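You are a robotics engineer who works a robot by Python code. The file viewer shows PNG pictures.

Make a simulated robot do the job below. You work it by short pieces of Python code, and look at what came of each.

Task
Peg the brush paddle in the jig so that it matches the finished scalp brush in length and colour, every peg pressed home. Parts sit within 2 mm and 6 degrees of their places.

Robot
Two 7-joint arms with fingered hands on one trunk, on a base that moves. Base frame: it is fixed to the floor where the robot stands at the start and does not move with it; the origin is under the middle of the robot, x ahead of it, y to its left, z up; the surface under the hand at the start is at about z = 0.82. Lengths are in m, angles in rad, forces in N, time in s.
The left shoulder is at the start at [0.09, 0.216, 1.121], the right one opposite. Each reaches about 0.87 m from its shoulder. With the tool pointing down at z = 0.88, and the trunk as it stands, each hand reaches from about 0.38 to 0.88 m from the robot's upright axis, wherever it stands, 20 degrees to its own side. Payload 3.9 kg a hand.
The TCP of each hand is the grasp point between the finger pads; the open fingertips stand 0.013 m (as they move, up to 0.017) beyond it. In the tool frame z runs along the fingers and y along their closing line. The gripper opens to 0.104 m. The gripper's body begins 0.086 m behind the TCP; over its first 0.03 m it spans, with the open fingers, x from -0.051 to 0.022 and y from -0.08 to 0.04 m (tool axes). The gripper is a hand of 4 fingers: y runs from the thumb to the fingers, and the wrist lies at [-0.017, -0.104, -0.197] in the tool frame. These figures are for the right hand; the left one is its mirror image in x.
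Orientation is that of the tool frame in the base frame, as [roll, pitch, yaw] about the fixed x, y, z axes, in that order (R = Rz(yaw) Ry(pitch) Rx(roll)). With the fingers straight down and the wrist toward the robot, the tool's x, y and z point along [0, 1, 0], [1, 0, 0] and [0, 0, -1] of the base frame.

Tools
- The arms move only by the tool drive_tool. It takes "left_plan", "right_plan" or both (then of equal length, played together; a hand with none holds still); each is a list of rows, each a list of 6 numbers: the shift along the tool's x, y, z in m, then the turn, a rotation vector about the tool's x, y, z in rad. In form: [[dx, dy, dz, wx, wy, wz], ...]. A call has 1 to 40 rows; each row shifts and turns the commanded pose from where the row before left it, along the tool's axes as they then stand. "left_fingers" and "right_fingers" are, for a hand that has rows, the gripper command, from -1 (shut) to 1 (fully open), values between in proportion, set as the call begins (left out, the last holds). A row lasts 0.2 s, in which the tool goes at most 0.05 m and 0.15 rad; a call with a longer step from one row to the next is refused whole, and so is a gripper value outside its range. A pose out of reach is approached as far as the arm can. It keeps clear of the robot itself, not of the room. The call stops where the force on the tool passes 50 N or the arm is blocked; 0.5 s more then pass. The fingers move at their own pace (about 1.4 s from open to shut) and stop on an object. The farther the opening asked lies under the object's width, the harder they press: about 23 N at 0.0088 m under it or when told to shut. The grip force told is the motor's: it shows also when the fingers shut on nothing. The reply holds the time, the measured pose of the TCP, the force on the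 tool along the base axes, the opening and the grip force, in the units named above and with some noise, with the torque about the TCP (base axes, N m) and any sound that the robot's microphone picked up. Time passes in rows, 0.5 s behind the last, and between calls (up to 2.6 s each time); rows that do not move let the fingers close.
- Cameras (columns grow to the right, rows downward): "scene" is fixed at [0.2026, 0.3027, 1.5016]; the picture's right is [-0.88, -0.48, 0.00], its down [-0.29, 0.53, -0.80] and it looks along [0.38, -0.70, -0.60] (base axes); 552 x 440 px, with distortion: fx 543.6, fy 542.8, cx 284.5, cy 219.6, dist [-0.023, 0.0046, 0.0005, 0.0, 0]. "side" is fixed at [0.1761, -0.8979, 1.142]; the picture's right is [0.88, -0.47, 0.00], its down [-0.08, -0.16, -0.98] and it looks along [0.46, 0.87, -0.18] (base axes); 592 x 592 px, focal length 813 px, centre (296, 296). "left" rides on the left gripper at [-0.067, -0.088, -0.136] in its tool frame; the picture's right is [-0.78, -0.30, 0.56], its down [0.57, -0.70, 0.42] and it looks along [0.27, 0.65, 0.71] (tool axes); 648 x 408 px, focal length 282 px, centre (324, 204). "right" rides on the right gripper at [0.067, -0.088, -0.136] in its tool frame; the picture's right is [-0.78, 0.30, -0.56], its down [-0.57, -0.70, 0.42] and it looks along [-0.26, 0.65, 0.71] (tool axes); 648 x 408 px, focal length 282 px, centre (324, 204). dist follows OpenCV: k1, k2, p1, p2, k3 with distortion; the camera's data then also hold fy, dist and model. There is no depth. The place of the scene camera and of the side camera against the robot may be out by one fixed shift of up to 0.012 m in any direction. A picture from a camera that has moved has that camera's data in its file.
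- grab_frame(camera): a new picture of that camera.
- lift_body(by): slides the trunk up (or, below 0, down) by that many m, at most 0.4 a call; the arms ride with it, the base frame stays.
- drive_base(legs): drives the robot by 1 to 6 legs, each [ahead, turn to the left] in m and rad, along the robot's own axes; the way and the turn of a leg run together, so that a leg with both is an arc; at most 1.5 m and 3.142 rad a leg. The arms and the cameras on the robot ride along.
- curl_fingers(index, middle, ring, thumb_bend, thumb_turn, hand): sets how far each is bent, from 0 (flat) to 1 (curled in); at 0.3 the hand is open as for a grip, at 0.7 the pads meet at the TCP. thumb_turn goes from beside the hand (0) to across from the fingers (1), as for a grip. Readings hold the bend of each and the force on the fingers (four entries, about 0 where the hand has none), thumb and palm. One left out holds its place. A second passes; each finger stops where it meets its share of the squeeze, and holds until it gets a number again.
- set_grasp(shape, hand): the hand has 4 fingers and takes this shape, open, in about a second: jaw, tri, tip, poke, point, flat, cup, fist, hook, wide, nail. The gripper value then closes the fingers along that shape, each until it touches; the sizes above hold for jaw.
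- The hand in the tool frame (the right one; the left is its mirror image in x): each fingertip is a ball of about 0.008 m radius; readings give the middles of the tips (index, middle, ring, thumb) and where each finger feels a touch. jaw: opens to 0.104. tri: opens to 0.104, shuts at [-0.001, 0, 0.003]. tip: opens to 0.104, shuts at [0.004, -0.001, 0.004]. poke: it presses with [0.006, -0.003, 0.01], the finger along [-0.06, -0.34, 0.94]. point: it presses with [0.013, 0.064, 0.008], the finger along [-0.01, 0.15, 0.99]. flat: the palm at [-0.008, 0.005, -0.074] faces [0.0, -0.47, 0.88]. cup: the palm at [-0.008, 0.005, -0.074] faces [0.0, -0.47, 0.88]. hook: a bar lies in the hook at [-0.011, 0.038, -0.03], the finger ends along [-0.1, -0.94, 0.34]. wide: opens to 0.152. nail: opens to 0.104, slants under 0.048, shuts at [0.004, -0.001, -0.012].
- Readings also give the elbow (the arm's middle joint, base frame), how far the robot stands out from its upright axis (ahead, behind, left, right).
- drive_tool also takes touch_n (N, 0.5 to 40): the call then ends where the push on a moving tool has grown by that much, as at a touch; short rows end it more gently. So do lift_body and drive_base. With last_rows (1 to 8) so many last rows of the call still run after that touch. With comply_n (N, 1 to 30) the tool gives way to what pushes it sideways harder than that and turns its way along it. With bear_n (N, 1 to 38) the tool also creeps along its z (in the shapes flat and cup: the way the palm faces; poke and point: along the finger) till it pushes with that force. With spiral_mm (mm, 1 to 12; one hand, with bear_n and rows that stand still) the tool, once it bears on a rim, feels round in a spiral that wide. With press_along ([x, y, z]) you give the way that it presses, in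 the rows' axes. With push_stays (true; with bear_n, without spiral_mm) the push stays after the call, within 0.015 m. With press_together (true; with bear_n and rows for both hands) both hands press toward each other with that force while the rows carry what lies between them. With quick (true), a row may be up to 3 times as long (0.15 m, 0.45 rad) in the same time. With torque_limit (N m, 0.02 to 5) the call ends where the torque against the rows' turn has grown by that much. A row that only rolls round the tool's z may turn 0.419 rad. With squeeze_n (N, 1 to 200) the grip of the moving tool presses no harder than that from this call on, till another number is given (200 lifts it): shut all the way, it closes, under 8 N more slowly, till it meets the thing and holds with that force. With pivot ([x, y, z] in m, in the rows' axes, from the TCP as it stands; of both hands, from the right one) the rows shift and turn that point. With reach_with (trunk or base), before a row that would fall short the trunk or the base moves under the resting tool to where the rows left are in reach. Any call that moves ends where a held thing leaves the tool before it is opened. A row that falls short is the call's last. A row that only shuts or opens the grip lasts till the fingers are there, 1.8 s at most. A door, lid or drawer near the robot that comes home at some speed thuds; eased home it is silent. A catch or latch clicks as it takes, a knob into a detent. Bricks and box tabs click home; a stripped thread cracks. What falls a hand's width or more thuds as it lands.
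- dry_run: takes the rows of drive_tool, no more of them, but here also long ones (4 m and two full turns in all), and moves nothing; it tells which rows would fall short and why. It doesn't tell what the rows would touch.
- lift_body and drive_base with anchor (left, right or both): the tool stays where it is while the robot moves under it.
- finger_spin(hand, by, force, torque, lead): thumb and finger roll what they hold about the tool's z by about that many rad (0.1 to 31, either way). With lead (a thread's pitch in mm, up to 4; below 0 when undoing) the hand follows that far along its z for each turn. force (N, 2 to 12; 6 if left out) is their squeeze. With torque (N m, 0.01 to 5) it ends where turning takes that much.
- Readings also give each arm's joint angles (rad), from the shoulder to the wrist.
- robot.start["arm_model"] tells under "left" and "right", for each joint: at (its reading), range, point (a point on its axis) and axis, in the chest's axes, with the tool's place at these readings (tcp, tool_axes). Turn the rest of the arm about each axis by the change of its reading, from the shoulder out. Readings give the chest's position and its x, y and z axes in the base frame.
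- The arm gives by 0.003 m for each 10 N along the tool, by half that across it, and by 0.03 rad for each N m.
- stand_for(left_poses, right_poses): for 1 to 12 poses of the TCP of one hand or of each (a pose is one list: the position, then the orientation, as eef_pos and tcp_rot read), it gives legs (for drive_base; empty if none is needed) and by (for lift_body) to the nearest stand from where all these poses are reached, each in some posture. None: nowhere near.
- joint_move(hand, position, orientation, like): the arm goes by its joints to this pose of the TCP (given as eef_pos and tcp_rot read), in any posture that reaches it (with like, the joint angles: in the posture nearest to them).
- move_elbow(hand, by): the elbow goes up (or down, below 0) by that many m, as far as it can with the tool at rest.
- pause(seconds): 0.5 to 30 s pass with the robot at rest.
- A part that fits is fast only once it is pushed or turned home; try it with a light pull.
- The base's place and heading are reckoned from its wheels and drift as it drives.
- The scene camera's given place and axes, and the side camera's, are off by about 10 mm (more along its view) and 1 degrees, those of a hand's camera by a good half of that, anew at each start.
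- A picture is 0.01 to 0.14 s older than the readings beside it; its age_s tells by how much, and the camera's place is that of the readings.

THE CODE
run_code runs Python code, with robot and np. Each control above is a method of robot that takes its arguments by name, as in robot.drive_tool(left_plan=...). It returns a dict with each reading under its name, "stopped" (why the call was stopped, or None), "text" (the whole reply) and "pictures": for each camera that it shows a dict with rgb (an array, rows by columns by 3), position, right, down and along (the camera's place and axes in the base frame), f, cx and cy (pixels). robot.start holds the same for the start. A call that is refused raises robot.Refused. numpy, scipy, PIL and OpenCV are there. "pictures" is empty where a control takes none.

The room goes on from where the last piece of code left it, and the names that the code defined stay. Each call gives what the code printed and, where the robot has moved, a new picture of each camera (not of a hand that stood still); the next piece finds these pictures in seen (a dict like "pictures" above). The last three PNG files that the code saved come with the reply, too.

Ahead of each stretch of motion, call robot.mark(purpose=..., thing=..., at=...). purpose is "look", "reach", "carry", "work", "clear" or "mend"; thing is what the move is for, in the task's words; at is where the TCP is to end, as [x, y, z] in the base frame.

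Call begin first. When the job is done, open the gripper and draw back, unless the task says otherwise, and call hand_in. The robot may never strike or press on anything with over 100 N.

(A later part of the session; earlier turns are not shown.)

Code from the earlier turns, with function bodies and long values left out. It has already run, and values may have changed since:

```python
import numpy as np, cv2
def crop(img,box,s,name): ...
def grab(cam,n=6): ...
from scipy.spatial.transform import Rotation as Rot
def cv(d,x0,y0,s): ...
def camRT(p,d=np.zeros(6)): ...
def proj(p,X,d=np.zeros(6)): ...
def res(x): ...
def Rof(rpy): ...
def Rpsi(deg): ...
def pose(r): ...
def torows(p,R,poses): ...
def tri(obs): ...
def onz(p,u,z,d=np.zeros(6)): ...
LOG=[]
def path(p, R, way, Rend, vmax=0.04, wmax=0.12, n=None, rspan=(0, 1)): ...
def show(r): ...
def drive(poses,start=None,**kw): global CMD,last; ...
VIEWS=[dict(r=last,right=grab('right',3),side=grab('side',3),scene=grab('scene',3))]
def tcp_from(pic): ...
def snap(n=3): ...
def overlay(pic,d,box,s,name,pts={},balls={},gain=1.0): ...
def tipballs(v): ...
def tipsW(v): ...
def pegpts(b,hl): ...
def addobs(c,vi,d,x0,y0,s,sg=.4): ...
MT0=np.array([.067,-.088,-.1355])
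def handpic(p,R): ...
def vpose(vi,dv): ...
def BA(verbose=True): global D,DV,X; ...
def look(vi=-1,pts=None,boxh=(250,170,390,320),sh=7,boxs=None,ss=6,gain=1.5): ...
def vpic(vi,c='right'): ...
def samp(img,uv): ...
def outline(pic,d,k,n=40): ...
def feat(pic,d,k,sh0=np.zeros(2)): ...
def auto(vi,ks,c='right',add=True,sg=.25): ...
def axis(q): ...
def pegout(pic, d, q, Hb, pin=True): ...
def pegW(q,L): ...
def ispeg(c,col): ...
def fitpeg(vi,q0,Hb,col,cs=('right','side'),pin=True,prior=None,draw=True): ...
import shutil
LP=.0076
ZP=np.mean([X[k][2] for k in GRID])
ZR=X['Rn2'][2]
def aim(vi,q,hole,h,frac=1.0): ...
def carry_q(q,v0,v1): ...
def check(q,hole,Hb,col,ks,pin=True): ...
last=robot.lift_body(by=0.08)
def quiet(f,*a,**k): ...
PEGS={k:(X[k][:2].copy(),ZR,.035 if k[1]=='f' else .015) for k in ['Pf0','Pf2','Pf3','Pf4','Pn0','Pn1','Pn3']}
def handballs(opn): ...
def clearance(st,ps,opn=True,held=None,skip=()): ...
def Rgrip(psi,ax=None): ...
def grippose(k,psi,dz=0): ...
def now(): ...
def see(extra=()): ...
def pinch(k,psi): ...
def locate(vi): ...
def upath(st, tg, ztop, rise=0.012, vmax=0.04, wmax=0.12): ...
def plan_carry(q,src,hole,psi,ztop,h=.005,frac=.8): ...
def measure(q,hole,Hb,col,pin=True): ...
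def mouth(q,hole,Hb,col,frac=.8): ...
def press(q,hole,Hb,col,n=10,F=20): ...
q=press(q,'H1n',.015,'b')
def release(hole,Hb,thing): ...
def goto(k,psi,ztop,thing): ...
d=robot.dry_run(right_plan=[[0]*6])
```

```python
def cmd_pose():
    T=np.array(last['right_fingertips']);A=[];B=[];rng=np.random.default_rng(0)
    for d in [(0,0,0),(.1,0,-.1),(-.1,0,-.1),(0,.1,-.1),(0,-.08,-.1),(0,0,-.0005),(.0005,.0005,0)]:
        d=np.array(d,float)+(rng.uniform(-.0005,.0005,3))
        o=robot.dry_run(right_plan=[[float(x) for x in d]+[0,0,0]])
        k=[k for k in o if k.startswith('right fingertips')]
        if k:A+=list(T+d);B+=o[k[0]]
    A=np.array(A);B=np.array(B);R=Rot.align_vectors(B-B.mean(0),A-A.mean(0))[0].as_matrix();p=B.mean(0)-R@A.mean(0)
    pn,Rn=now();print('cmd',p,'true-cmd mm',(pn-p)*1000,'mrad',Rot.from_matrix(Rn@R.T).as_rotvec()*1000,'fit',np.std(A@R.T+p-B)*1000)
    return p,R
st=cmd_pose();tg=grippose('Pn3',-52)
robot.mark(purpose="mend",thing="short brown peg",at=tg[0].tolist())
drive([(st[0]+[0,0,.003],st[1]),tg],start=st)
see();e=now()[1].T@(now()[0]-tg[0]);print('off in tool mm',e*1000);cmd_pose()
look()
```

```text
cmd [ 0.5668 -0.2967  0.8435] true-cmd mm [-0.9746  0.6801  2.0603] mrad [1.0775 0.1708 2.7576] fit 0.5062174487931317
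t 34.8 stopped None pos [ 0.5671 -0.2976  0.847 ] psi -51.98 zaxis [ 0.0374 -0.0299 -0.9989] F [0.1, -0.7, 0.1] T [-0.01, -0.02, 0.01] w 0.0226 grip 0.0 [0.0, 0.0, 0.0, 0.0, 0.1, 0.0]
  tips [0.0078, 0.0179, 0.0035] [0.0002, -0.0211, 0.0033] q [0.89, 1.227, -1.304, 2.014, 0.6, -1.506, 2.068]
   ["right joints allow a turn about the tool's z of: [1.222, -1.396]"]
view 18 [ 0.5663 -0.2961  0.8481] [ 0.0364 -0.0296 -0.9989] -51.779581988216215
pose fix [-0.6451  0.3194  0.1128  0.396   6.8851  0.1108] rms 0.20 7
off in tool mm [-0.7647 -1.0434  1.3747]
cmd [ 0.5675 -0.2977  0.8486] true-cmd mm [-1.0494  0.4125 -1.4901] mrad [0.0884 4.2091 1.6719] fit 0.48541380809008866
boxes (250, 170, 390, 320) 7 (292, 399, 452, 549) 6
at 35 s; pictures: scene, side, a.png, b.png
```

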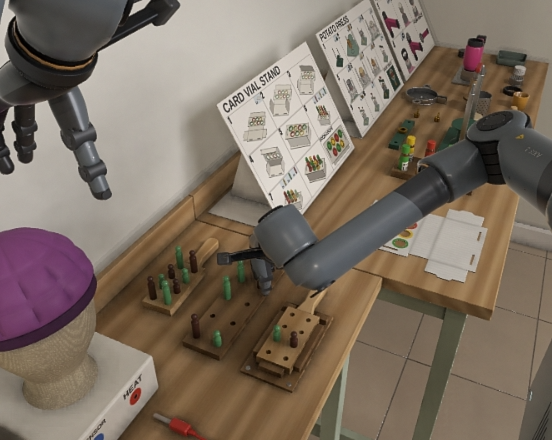

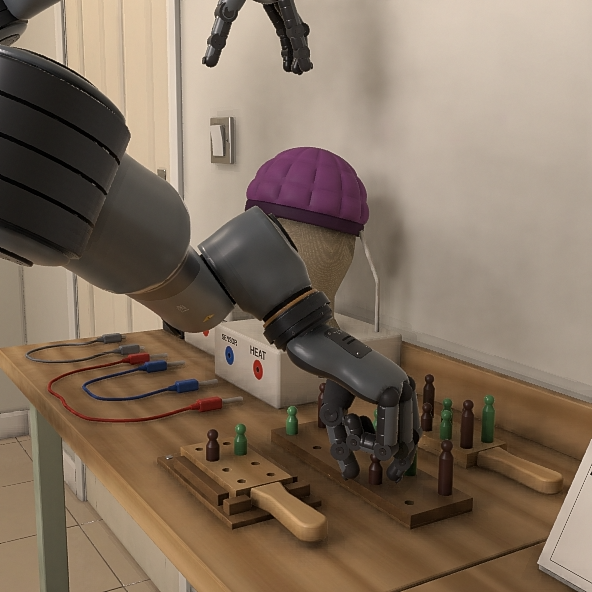

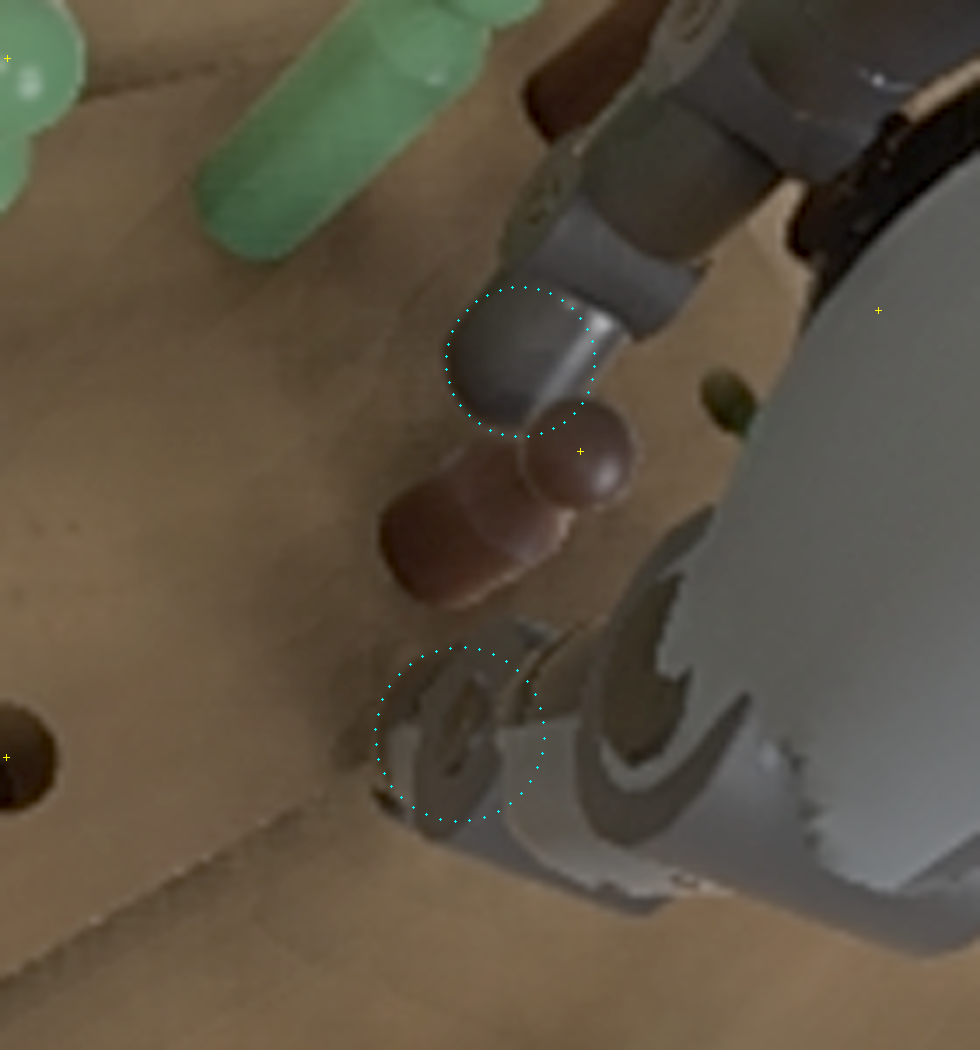

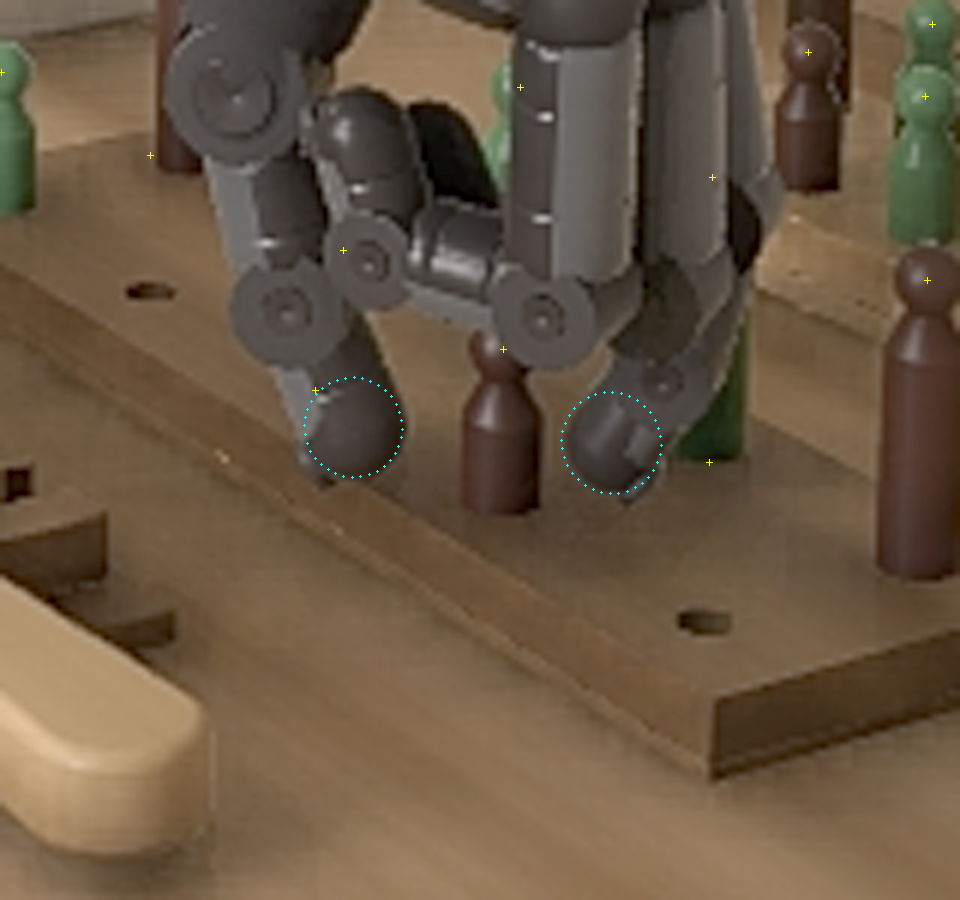

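```python
PIN=np.array([.004,-.0006,.0033])
st=now();tg=grippose('Pn3',-52)
robot.mark(purpose="reach",thing="short brown peg",at=tg[0].tolist())
t2=(np.r_[tg[0][:2],st[0][2]+.0005],st[1]);print((t2[0]-st[0])*1000)
r=drive([t2,t2],start=st,right_fingers=-1,squeeze_n=15);print(r.get('right_touch'))
vi=see()
q=fitpeg(vi,np.r_[X['Pn3'][:2],ZR,0,0],.015,'b',pin=False)
p_,R_=now();print('tool',R_.T@(q[:3]-p_),R_.T@axis(q))
def plan_carry(q,src,hole,psi,ztop,h=.005,frac=.6):
    pn,Rn=now();a=Rn.T@axis(q);e=Rn.T@(pegW(q,np.array([[0,0,-LP]]))[0]-pn)
    a=frac*a+(1-frac)*np.array([.035,.02,-1.]);R=Rgrip(psi,a/np.linalg.norm(a))
    st=cmd_pose()
    tg=(np.r_[X[hole][:2],ZP+h]-R@e,R);ps=upath(st,tg,ztop,vmax=.035)
    print('rows',len(ps),'clear',clearance(st,ps,False,e[2],skip=(src,)),robot.dry_run(right_plan=torows(*st,ps))['text'].split('\n')[0])
    low=(tg[0]-[0,0,h+LP+.002],R);print('seated clear closed/open',clearance(tg,[low],False,skip=(src,)),clearance(low,[tg],True,skip=(src,)))
    return st,tg,ps
for psi in (-5,-12,-20):st,tg,ps=plan_carry(q,'Pn3','H2f',psi,.915)
```

```text
[ 1.756  -1.0179  0.5   ]
t 35.6 stopped None pos [ 0.5699 -0.2979  0.8482] psi -51.81 zaxis [ 0.0362 -0.0282 -0.9989] F [-0.1, -0.4, 2.1] T [0.03, -0.01, 0.0] w 0.0044 grip 10.4 [2.1, 0.0, 0.0, 0.0, 1.9, 0.1]
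  tips [0.0081, 0.0111, 0.0046] [-0.0016, -0.0133, 0.004] q [0.894, 1.229, -1.302, 2.009, 0.604, -1.503, 2.061]
   ["right joints allow a turn about the tool's z of: [1.222, -1.396]"]
[[0.0058, 0.0052, 0.0054], None, None, [0.0007, -0.0054, 0.004]]
view 19 [ 0.5682 -0.2964  0.8497] [ 0.0351 -0.028  -0.999 ] -51.87497146846687
pose fix [-1.3898 -0.55    0.8669  0.4769  0.8822 -2.9081] rms 0.25 7
peg [ 0.5708 -0.2958  0.8331] lean deg [0.7 0.9] n [64, 91] mad 0.22 [ 0.18 -0.05]
tool [ 0.0032 -0.0014  0.0159] [ 0.03    0.0381 -0.9988]
cmd [ 0.5694 -0.2986  0.849 ] true-cmd mm [-0.9031  0.1795  0.0591] mrad [ 1.9363 -0.6208  2.1594] fit 0.5096397280420353
rows 18 clear (0.0111, 'Pf3', 0) every row is in reach
seated clear closed/open (0.0165, 'H1f', 0) (0.0167, 'H1n', 0)
cmd [ 0.5694 -0.2986  0.849 ] true-cmd mm [-0.9031  0.1795  0.0591] mrad [ 1.9363 -0.6208  2.1594] fit 0.5096397280420353
rows 16 clear (0.0111, 'Pf3', 0) every row is in reach
seated clear closed/open (0.0156, 'H1n', 0) (0.0131, 'H1n', 0)
cmd [ 0.5694 -0.2986  0.849 ] true-cmd mm [-0.9031  0.1795  0.0591] mrad [ 1.9363 -0.6208  2.1594] fit 0.5096397280420353
rows 13 clear (0.0111, 'Pf3', 0) every row is in reach
seated clear closed/open (0.0126, 'H1n', 0) (0.0092, 'H1n', 0)
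at 36 s; pictures: scene, right, side, c.png
```

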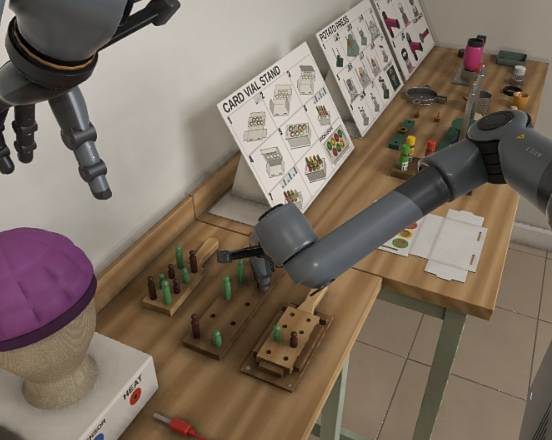

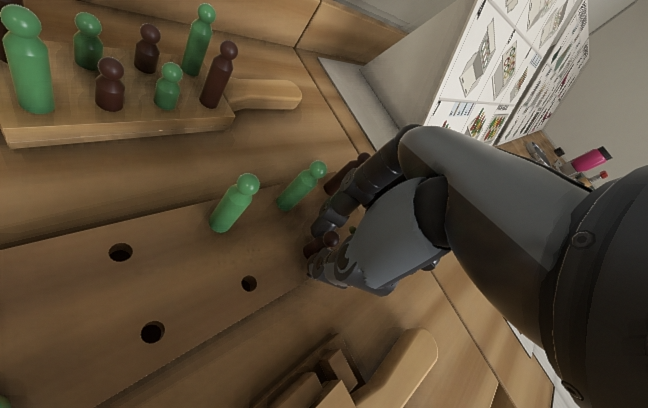

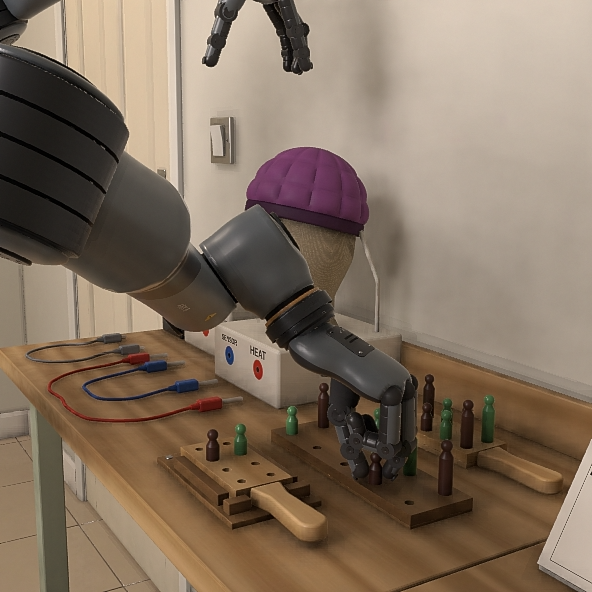

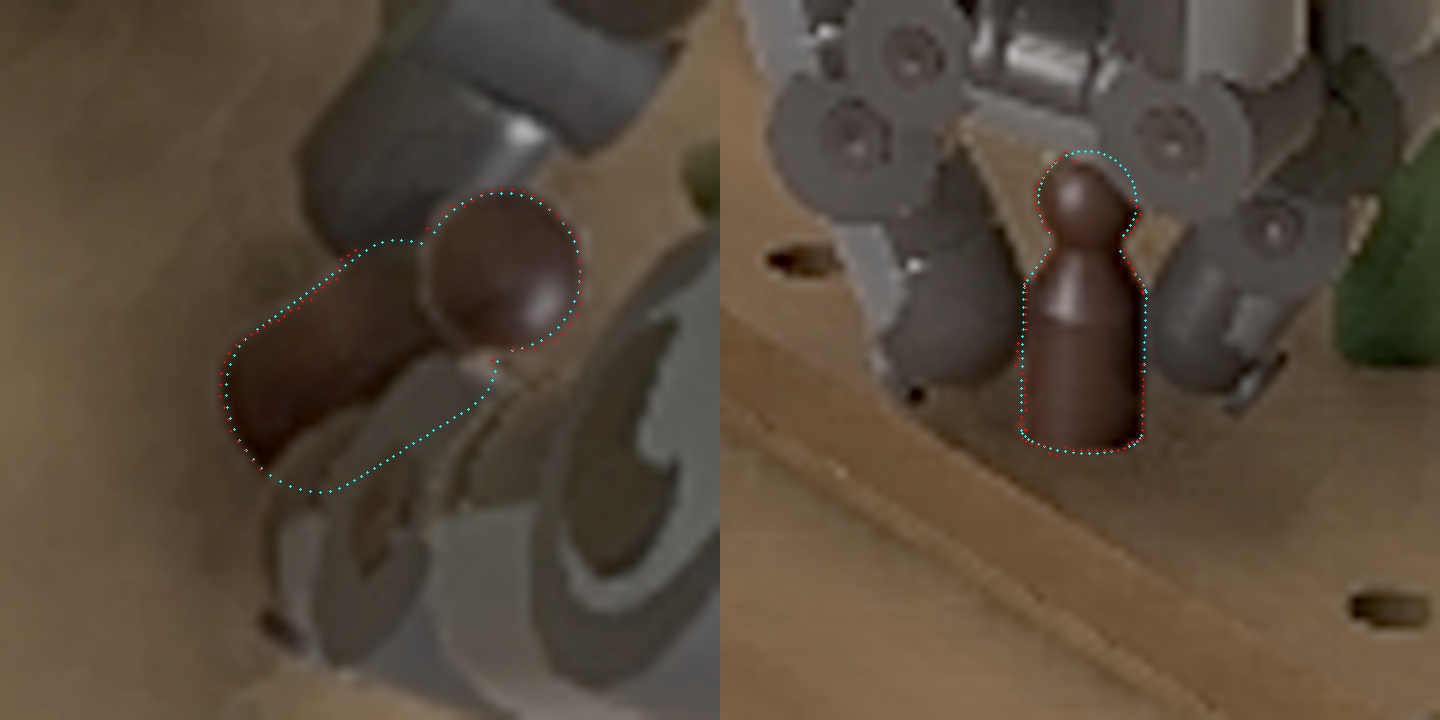

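```python
st,tg,ps=plan_carry(q,'Pn3','H2f',-20,.915)
robot.mark(purpose="carry",thing="short brown peg",at=(tg[0]-[0,0,.0126]).tolist())
r=drive([st,st]+ps,start=st);PEGS.pop('Pn3');print(r.get('right_touch'))
q=measure(q,'H2f',.015,'b');cmd_pose()
```

```text
cmd [ 0.5694 -0.2986  0.849 ] true-cmd mm [-0.9031  0.1795  0.0591] mrad [ 1.9363 -0.6208  2.1594] fit 0.5096397280420353
rows 13 clear (0.0111, 'Pf3', 0) every row is in reach
seated clear closed/open (0.0126, 'H1n', 0) (0.0092, 'H1n', 0)
t 38.9 stopped None pos [ 0.4805 -0.2293  0.8725] psi -20.38 zaxis [ 0.0363  0.0185 -0.9992] F [0.8, 1.0, 0.4] T [-0.02, 0.0, -0.03] w 0.0068 grip 15.2 [15.1, 0.0, 0.1, 0.1, 15.1, 0.0]
  tips [0.0079, 0.0104, 0.004] [0.0009, -0.0115, 0.0027] q [0.764, 1.466, -1.306, 2.421, 0.396, -1.257, 1.827]
   ["right joints allow a turn about the tool's z of: [1.396, -1.047]"]
[[0.0059, 0.0048, 0.0033], None, None, [0.0012, -0.0066, 0.0026]]
view 20 [ 0.4786 -0.2266  0.8725] [ 0.0363  0.0185 -0.9992] -20.287591451523447
pose fix [ 0.2111  0.6897 -0.0421 -0.5278 -0.1333  0.4036] rms 0.19 13
peg [ 0.4808 -0.2249  0.8579] lean deg [2.1 0.1] n [71, 109] mad 0.22 [-0.17 -0.22]
expected [ 0.4811 -0.2248  0.8566] [ 0.6 -0.2] tool [ 0.0031 -0.0016  0.0146] [ 0.0433  0.0624 -0.9971]
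pin end - hole [-1.8902  0.078   7.9164] shoulder [-1.6077  0.0848 15.5111]
cmd [ 0.4813 -0.2291  0.8711] true-cmd mm [-0.5678  0.5191  1.3226] mrad [ 0.7484  0.8535 -8.0486] fit 0.45888288803684424
at 39 s; pictures: scene, right, side, c.png
```

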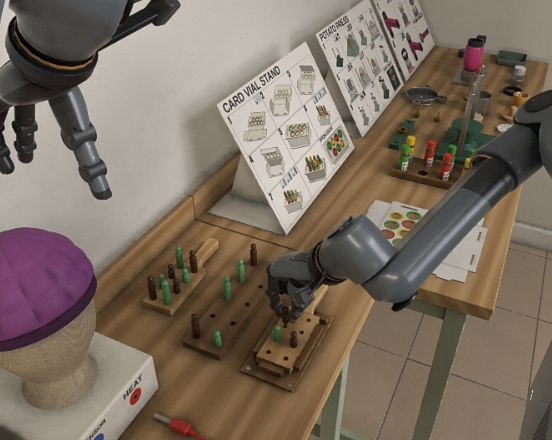

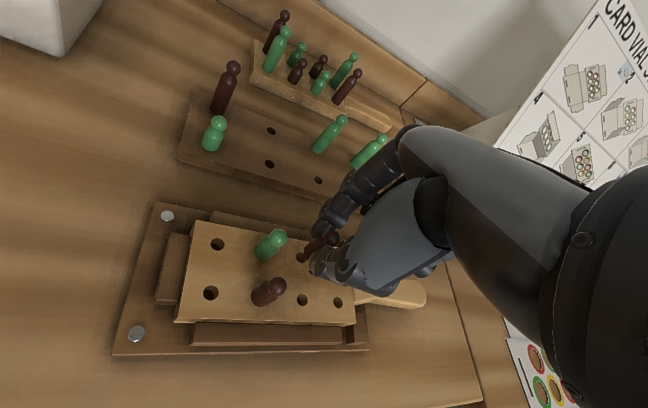

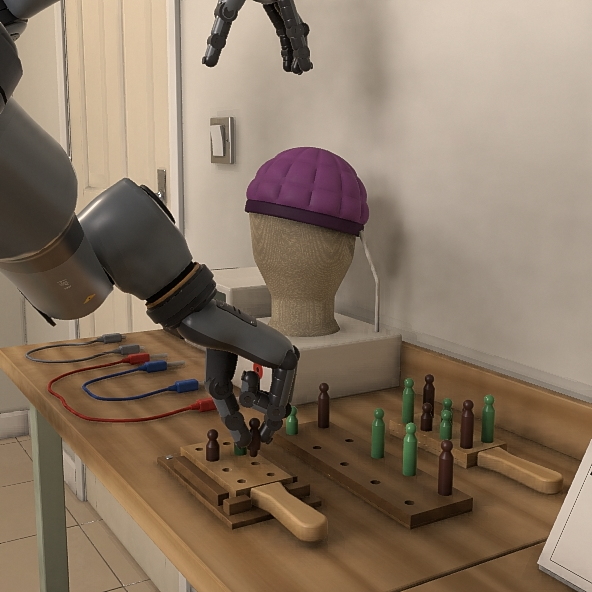

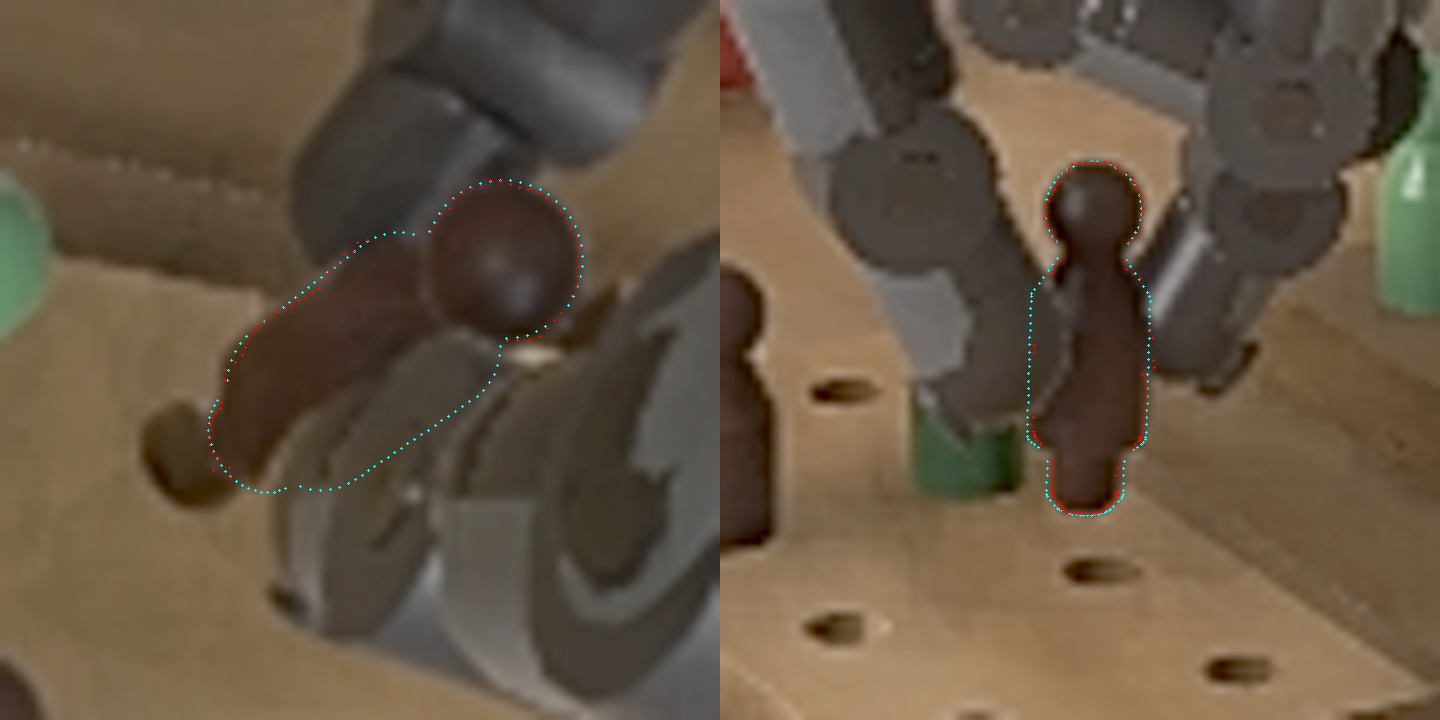

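```python
robot.mark(purpose="work",thing="short brown peg",at=(now()[0]-[-.0015,0,.0155]).tolist())
q=mouth(q,'H2f',.015,'b');shutil.copy('c.png','a.png')
q=press(q,'H2f',.015,'b');cmd_pose()
```

```text
t 39.7 stopped None pos [ 0.4807 -0.2289  0.8649] psi -19.80 zaxis [ 0.0731  0.0216 -0.9971] F [-0.5, -0.2, 0.8] T [0.02, -0.02, -0.03] w 0.0068 grip 15.1 [15.1, 0.0, 0.0, 0.1, 15.5, 0.1]
  tips [0.0079, 0.0104, 0.004] [-0.0001, -0.0124, 0.0035] q [0.731, 1.461, -1.319, 2.409, 0.312, -1.234, 1.855]
   ["right joints allow a turn about the tool's z of: [1.396, -1.047]"]
view 21 [ 0.4798 -0.2278  0.8651] [ 0.0703  0.0183 -0.9974] -19.79287741611596
pose fix [ 1.459   0.2783 -0.2558 -0.1287  1.649  -0.8381] rms 0.20 12
peg [ 0.4818 -0.2253  0.8502] lean deg [1.4 1.7] n [59, 109] mad 0.18 [-0.01 -0.02]
expected [ 0.4827 -0.2249  0.8501] [ 0.1 -0.1] tool [ 0.0024 -0.0023  0.0145] [ 0.081   0.0723 -0.9941]
pin end - hole [-0.7716 -0.5096  0.1993] shoulder [-0.5878 -0.2784  7.7936]
t 41.9 stopped None pos [ 0.4836 -0.2266  0.8556] psi -19.77 zaxis [ 0.0806  0.0221 -0.9965] F [-3.8, 0.4, 19.6] T [0.09, 0.07, -0.1] w 0.0071 grip 15.3 [14.9, 0.1, 0.1, 0.0, 23.2, 0.0]
  tips [0.0079, 0.0104, 0.004] [-0.0021, -0.0114, 0.0012] q [0.71, 1.435, -1.326, 2.379, 0.274, -1.222, 1.866]
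   ["right joints allow a turn about the tool's z of: [1.396, -1.047]", 'heard: snap']
[[0.006, 0.0052, 0.0034], None, None, [-0.0001, -0.0069, 0.0049]] [-2.98, -0.61, 15.18]
view 22 [ 0.4834 -0.2261  0.8561] [ 0.0804  0.0226 -0.9965] -19.687985260023947
pose fix [-1.2298 -0.389  -0.3667 -0.4715 -0.3679 -1.4482] rms 0.29 13
peg [ 0.482  -0.2254  0.8423] lean deg [2.9 4.2] n [58, 80] mad 0.15 [ 0.22 -0.05]
expected [ 0.4822 -0.2236  0.8408] [0.8 1.7] tool [ 0.0007 -0.0018  0.0129] [ 0.1327  0.0913 -0.9869]
pin end - hole [-0.8253 -0.9895 -7.6937] shoulder [-0.4431 -0.4375 -0.1234]
cmd [ 0.4828 -0.2291  0.845 ] true-cmd mm [-0.3987  2.0918 10.2254] mrad [  2.0053 -12.9727   2.696 ] fit 0.4514702909282998
at 42 s; pictures: scene, right, left, side, a.png, c.png
```

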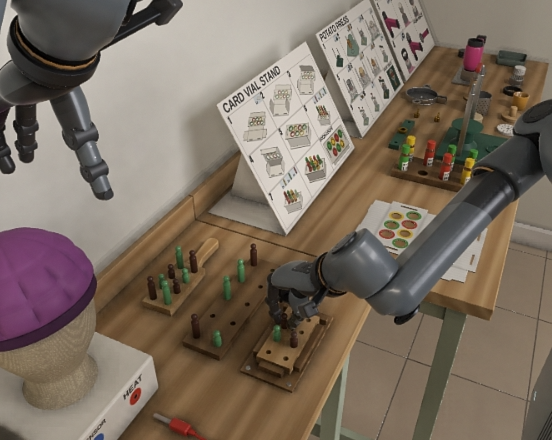

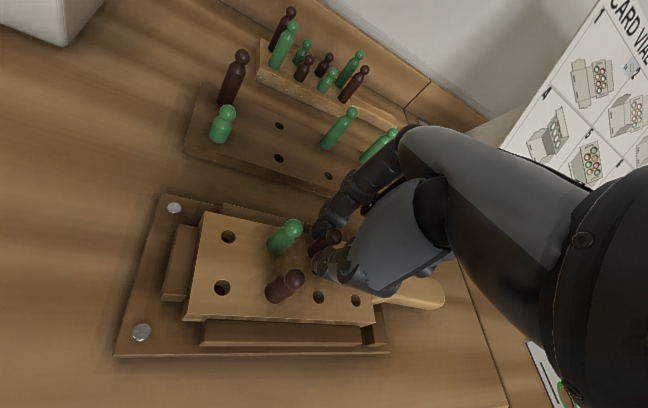

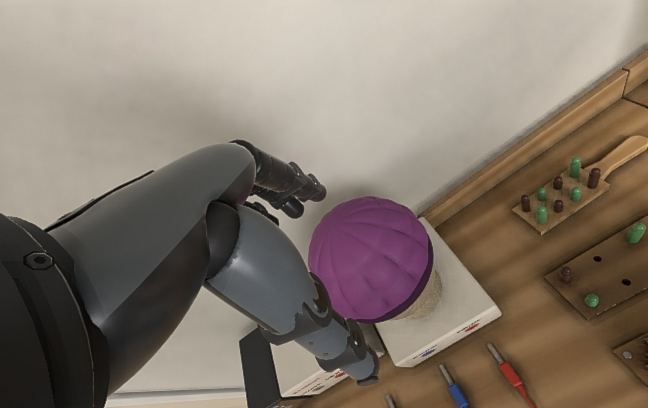

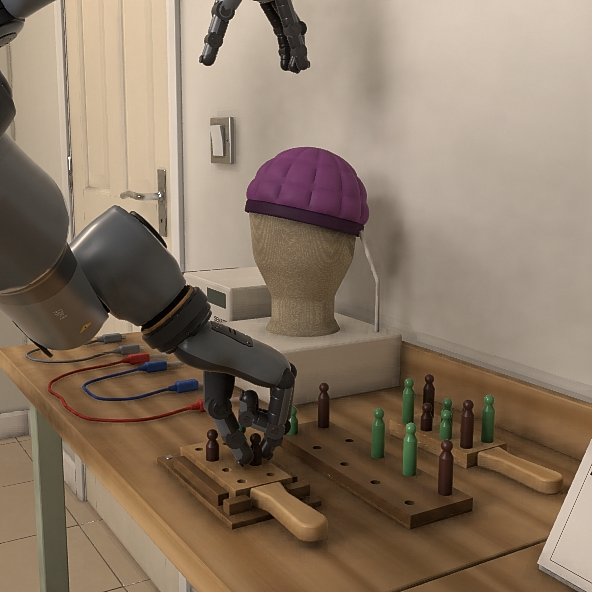

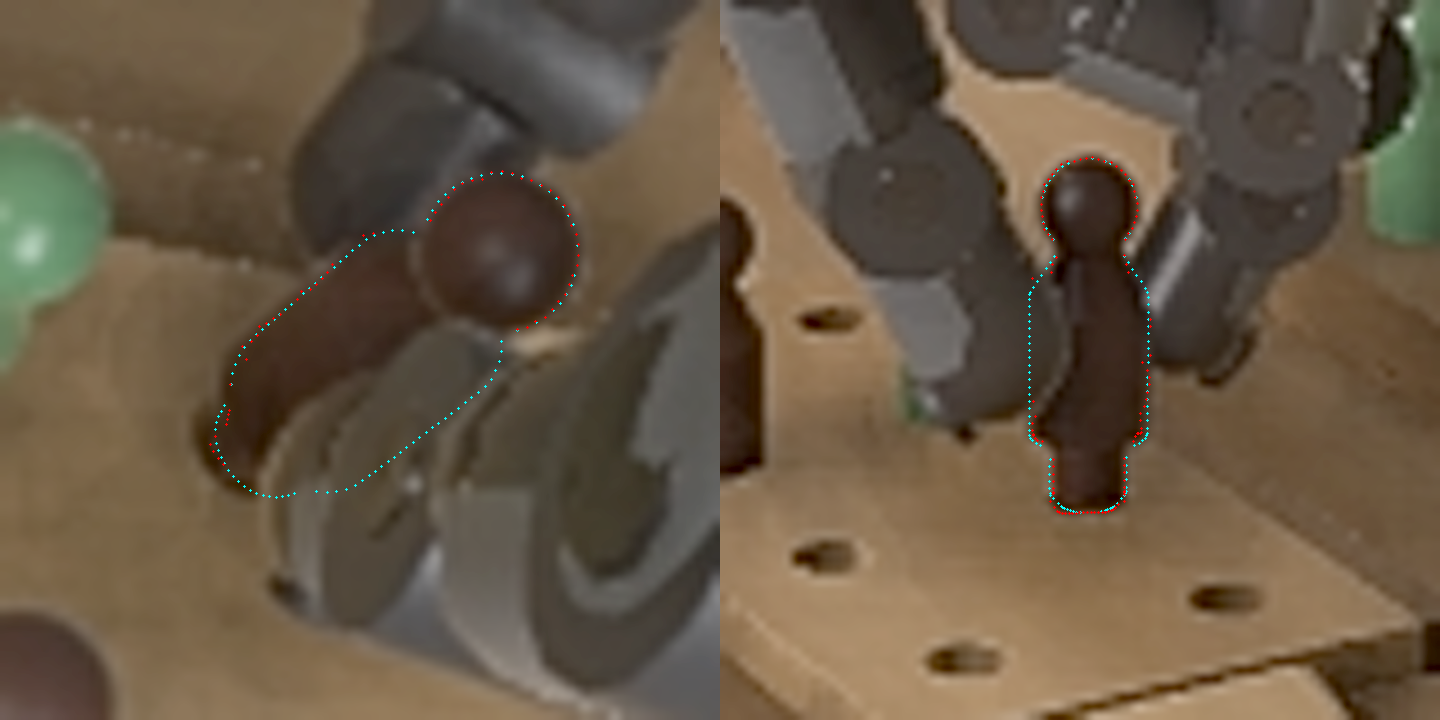

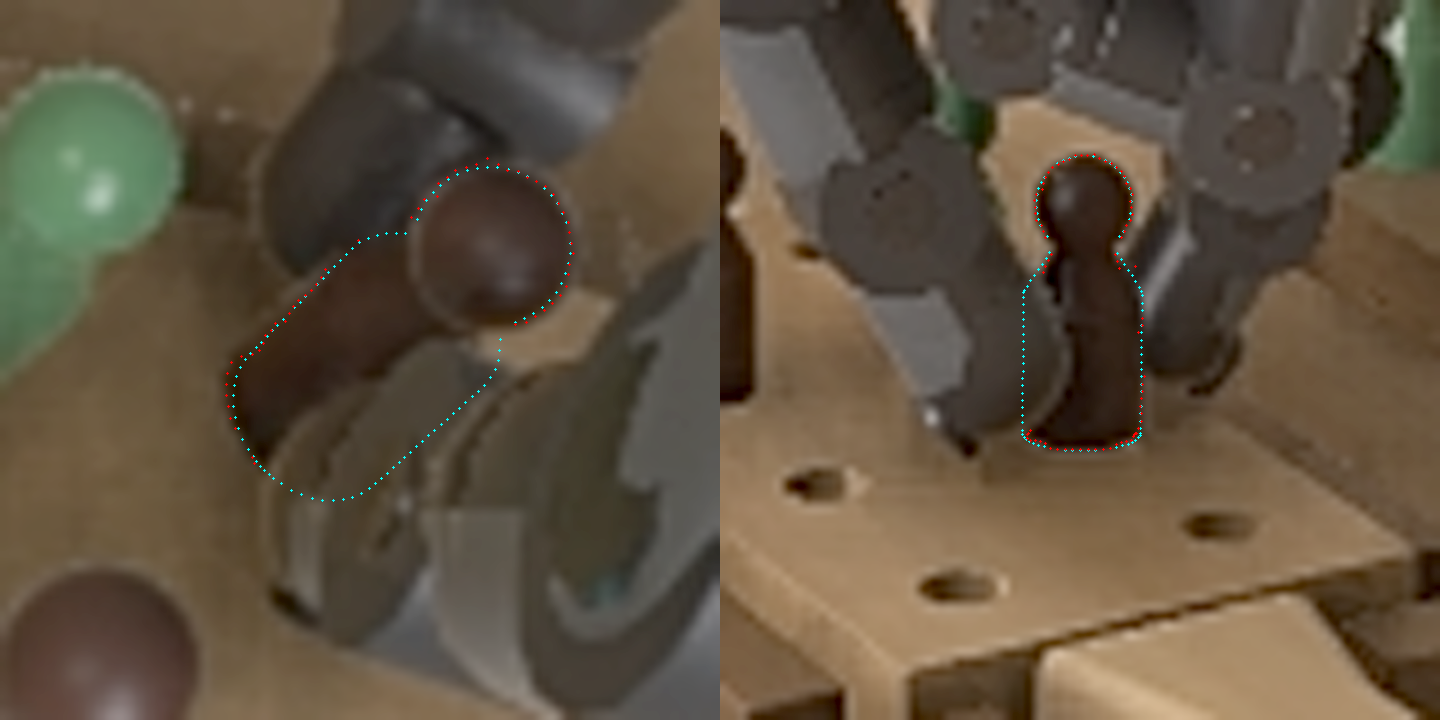

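```python
BIAS=np.array([-.0007,.0003,0])
def goto(k,psi,ztop,thing,go=True):
    st=cmd_pose();tg=grippose(k,psi,.008);tc=(tg[0]-BIAS,tg[1]);pn,Rn=now()
    ps=upath((pn,st[1]),tc,ztop,rise=.015)
    c=clearance((pn,Rn),ps);print('rows',len(ps),'clear',c,'at grip',clearance(tg,[grippose(k,psi)],skip=(k,)),robot.dry_run(right_plan=torows(*st,ps))['text'].split('\n')[0])
    if c[0]<.002 or not go:print('NOT MOVED');return False
    robot.mark(purpose="reach",thing=thing,at=grippose(k,psi)[0].tolist())
    drive(ps,start=st);see();print('off',(now()[0]-tg[0])*1000);return True
release('H2f',.015,'short brown peg')
q=fitpeg(len(VIEWS)-1,np.r_[X['H2f'],0,0],.015,'b',pin=False);print((q[:3]-X['H2f'])*1000)
for psi in(-45,-52):goto('Pn0',psi,.92,'short green peg',go=False)
p_,R_=grippose('Pn0',-48);print('camera',p_+R_@MT0,'wrist',p_+R_@[-.017,-.104,-.197])
```

```text
t 44.4 stopped None pos [ 0.4832 -0.2273  0.8565] psi -19.83 zaxis [ 0.0806  0.022  -0.9965] F [-0.7, -0.2, 0.2] T [0.01, 0.01, 0.02] w 0.0223 grip 0.0 [0.1, 0.0, 0.1, 0.1, 0.2, 0.0]
  tips [0.0084, 0.0179, 0.0038] [0.0002, -0.0201, 0.0029] q [0.709, 1.442, -1.321, 2.389, 0.276, -1.225, 1.864]
   ["right joints allow a turn about the tool's z of: [1.396, -1.047]"]
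view 23 [ 0.4823 -0.2273  0.8577] [ 0.0803  0.0225 -0.9965] -19.849687767676425
pose fix [-0.1042 -0.537   0.1814  0.822   0.2372 -0.427 ] rms 0.23 13
peg [ 0.4823 -0.2251  0.8422] lean deg [1.5 0.5] n [86, 109] mad 0.18 [-0.13 -0.11]
[-0.1518 -0.0892 -0.1401]
cmd [ 0.4825 -0.2294  0.8449] true-cmd mm [ 0.5666  1.5284 11.7418] mrad [  3.4073 -10.1424   2.6271] fit 0.32593935780799443
rows 10 clear (0.0053, 'H2f', 0) at grip (0.0095, 'Pf0', 0) every row is in reach
NOT MOVED
cmd [ 0.4825 -0.2294  0.8449] true-cmd mm [ 0.5666  1.5284 11.7418] mrad [  3.4073 -10.1424   2.6271] fit 0.32593935780799443
rows 13 clear (0.0053, 'H2f', 1) at grip (0.0133, 'Pf0', 0) every row is in reach
NOT MOVED
camera [ 0.5462 -0.0346  0.9806] wrist [ 0.4708 -0.0773  1.0405]
at 44 s; pictures: scene, right, side, c.png
```

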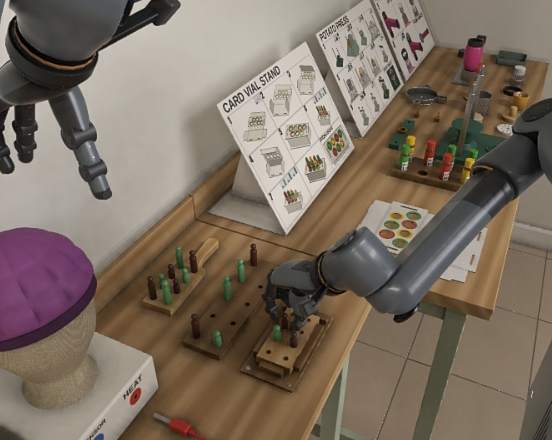

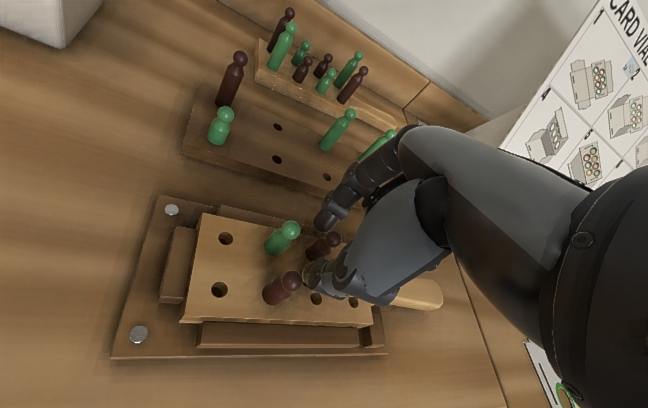

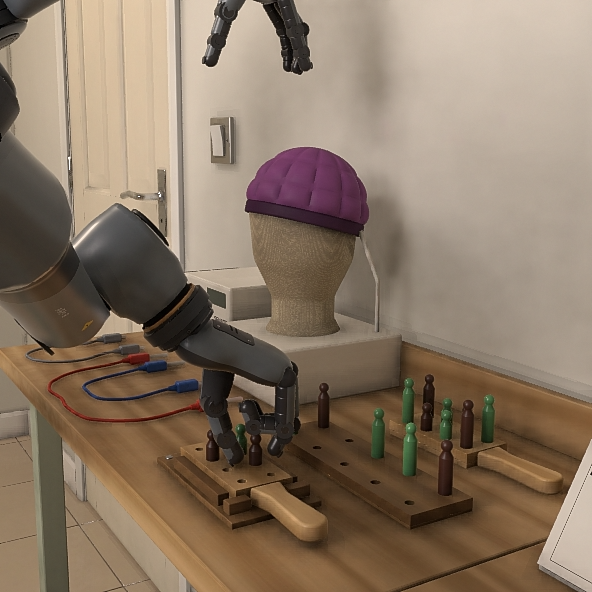

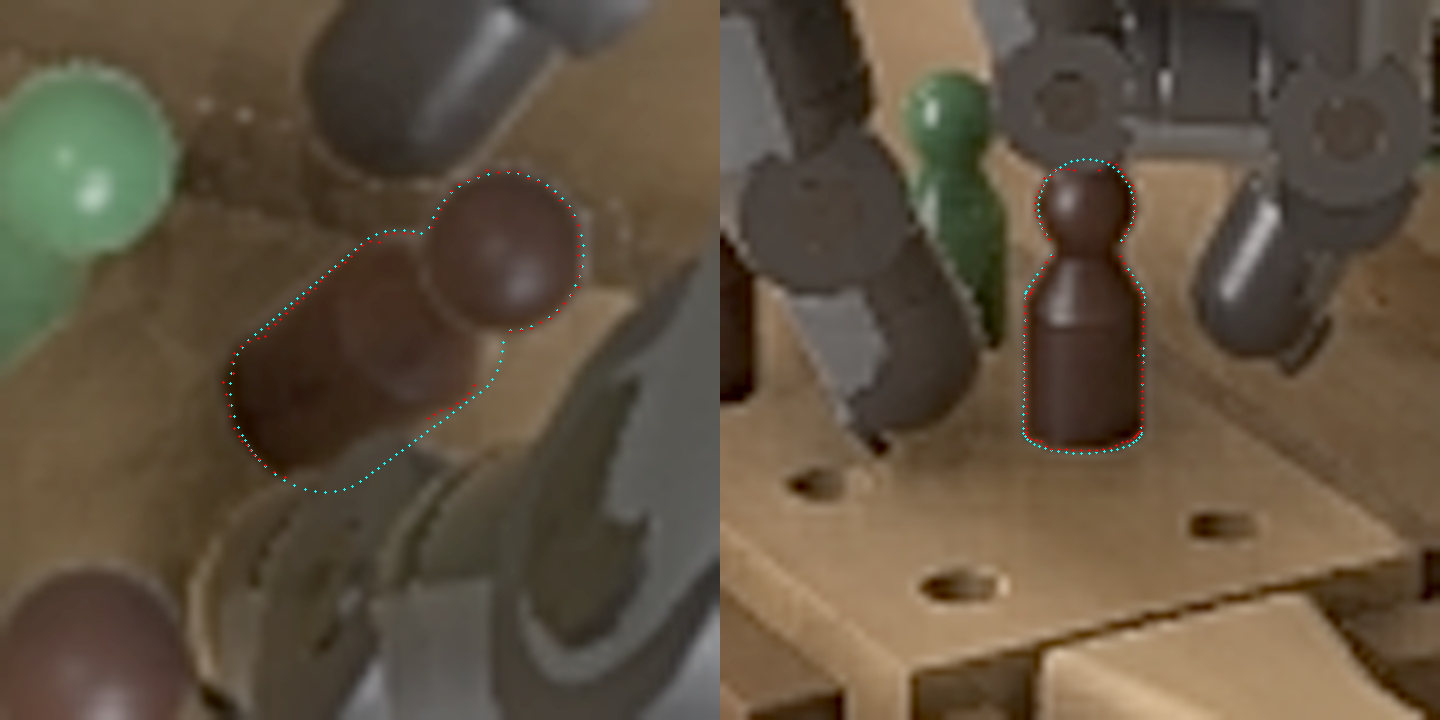

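```python
def pinch(k,psi,col):
    st=now();tg=grippose(k,psi)
    drive(path(*st,[tg[0]+[0,0,.003],tg[0]],tg[1],n=2),start=st)
    see();st=now();e=st[1].T@(st[0]-tg[0]);print('off in tool mm',e*1000)
    if abs(e[0])>.002 or abs(e[1])>.0025 or abs(e[2])>.002:
        print('NOT CLOSED');return None
    t2=(np.r_[st[0][:2]+.8*(tg[0]-st[0])[:2],st[0][2]],st[1])
    r=drive([t2]*5,start=st,right_fingers=-1,squeeze_n=15);print(r.get('right_touch'))
    vi=see();q=fitpeg(vi,np.r_[X[k][:2],ZR,0,0],PEGS[k][2],col,pin=False)
    p_,R_=now();print('tool',R_.T@(q[:3]-p_),R_.T@axis(q));return q
if goto('Pn0',-50,.92,'short green peg'):
    e=now()[0]-grippose('Pn0',-50,.008)[0]
    if np.abs(e).max()<.004:q=pinch('Pn0',-50,'g')
    else:look()
```

```text
cmd [ 0.4825 -0.2294  0.8449] true-cmd mm [ 0.5666  1.5284 11.7418] mrad [  3.4073 -10.1424   2.6271] fit 0.32593935780799443
rows 12 clear (0.0053, 'H2f', 0) at grip (0.0123, 'Pf0', 0) every row is in reach
t 47.3 stopped None pos [ 0.5625 -0.1477  0.856 ] psi -49.75 zaxis [ 0.0358 -0.0268 -0.999 ] F [0.1, -0.3, 0.0] T [-0.02, -0.02, -0.01] w 0.0232 grip 0.1 [0.1, 0.1, 0.0, 0.1, 0.0, 0.0]
  tips [0.0084, 0.0179, 0.0038] [0.0002, -0.0201, 0.0029] q [0.988, 0.843, -1.319, 1.946, 0.593, -1.785, 2.171]
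   ["right joints allow a turn about the tool's z of: [0.873, -1.745]"]
view 24 [ 0.5614 -0.1444  0.8556] [ 0.0349 -0.0274 -0.999 ] -49.68668687961875
pose fix [-1.7178  0.2662  0.2953 -1.6259  1.8124 -1.7877] rms 0.25 9
off [ 0.617   0.9229 -0.2797]
t 48.0 stopped None pos [ 0.5607 -0.1494  0.8473] psi -50.26 zaxis [ 0.0354 -0.0285 -0.999 ] F [-0.7, 0.0, 0.4] T [0.03, -0.04, 0.0] w 0.0232 grip 0.1 [0.0, 0.0, 0.0, 0.1, 0.0, 0.1]
  tips [0.0084, 0.0179, 0.0038] [0.0002, -0.0201, 0.0029] q [0.976, 0.838, -1.326, 1.934, 0.581, -1.777, 2.18]
   ["right joints allow a turn about the tool's z of: [0.873, -1.745]"]
view 25 [ 0.5603 -0.1461  0.8472] [ 0.033  -0.0267 -0.9991] -50.28285072738587
pose fix [-0.2021  0.3217  0.4978 -0.4626  3.0237 -1.3173] rms 0.27 9
off in tool mm [-0.2098  0.7337  0.8082]
t 50.0 stopped None pos [ 0.5614 -0.1496  0.848 ] psi -50.32 zaxis [ 0.0354 -0.0286 -0.999 ] F [1.8, -0.4, 0.0] T [-0.01, -0.03, 0.0] w 0.0078 grip 15.3 [14.1, 0.0, 0.1, 0.1, 12.5, 0.0]
  tips [0.0077, 0.0088, 0.0047] [-0.0017, -0.013, 0.0023] q [0.976, 0.838, -1.326, 1.937, 0.581, -1.78, 2.182]
   ["right joints allow a turn about the tool's z of: [0.873, -1.745]"]
[[0.006, 0.0042, 0.0044], None, None, [0.0003, -0.0076, 0.0019]]
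view 26 [ 0.5597 -0.1477  0.8486] [ 0.0347 -0.0279 -0.999 ] -50.20269955375138
pose fix [-1.1912  1.0799  0.6223 -0.4107  1.0029 -0.4824] rms 0.24 9
peg [ 0.5622 -0.145   0.8344] lean deg [-6.5 -1.8] n [77, 81] mad 0.21 [0.32 0.  ]
tool [ 0.0037 -0.0021  0.0141] [-0.0988 -0.003  -0.9951]
at 50 s; pictures: scene, right, side, c.png
```

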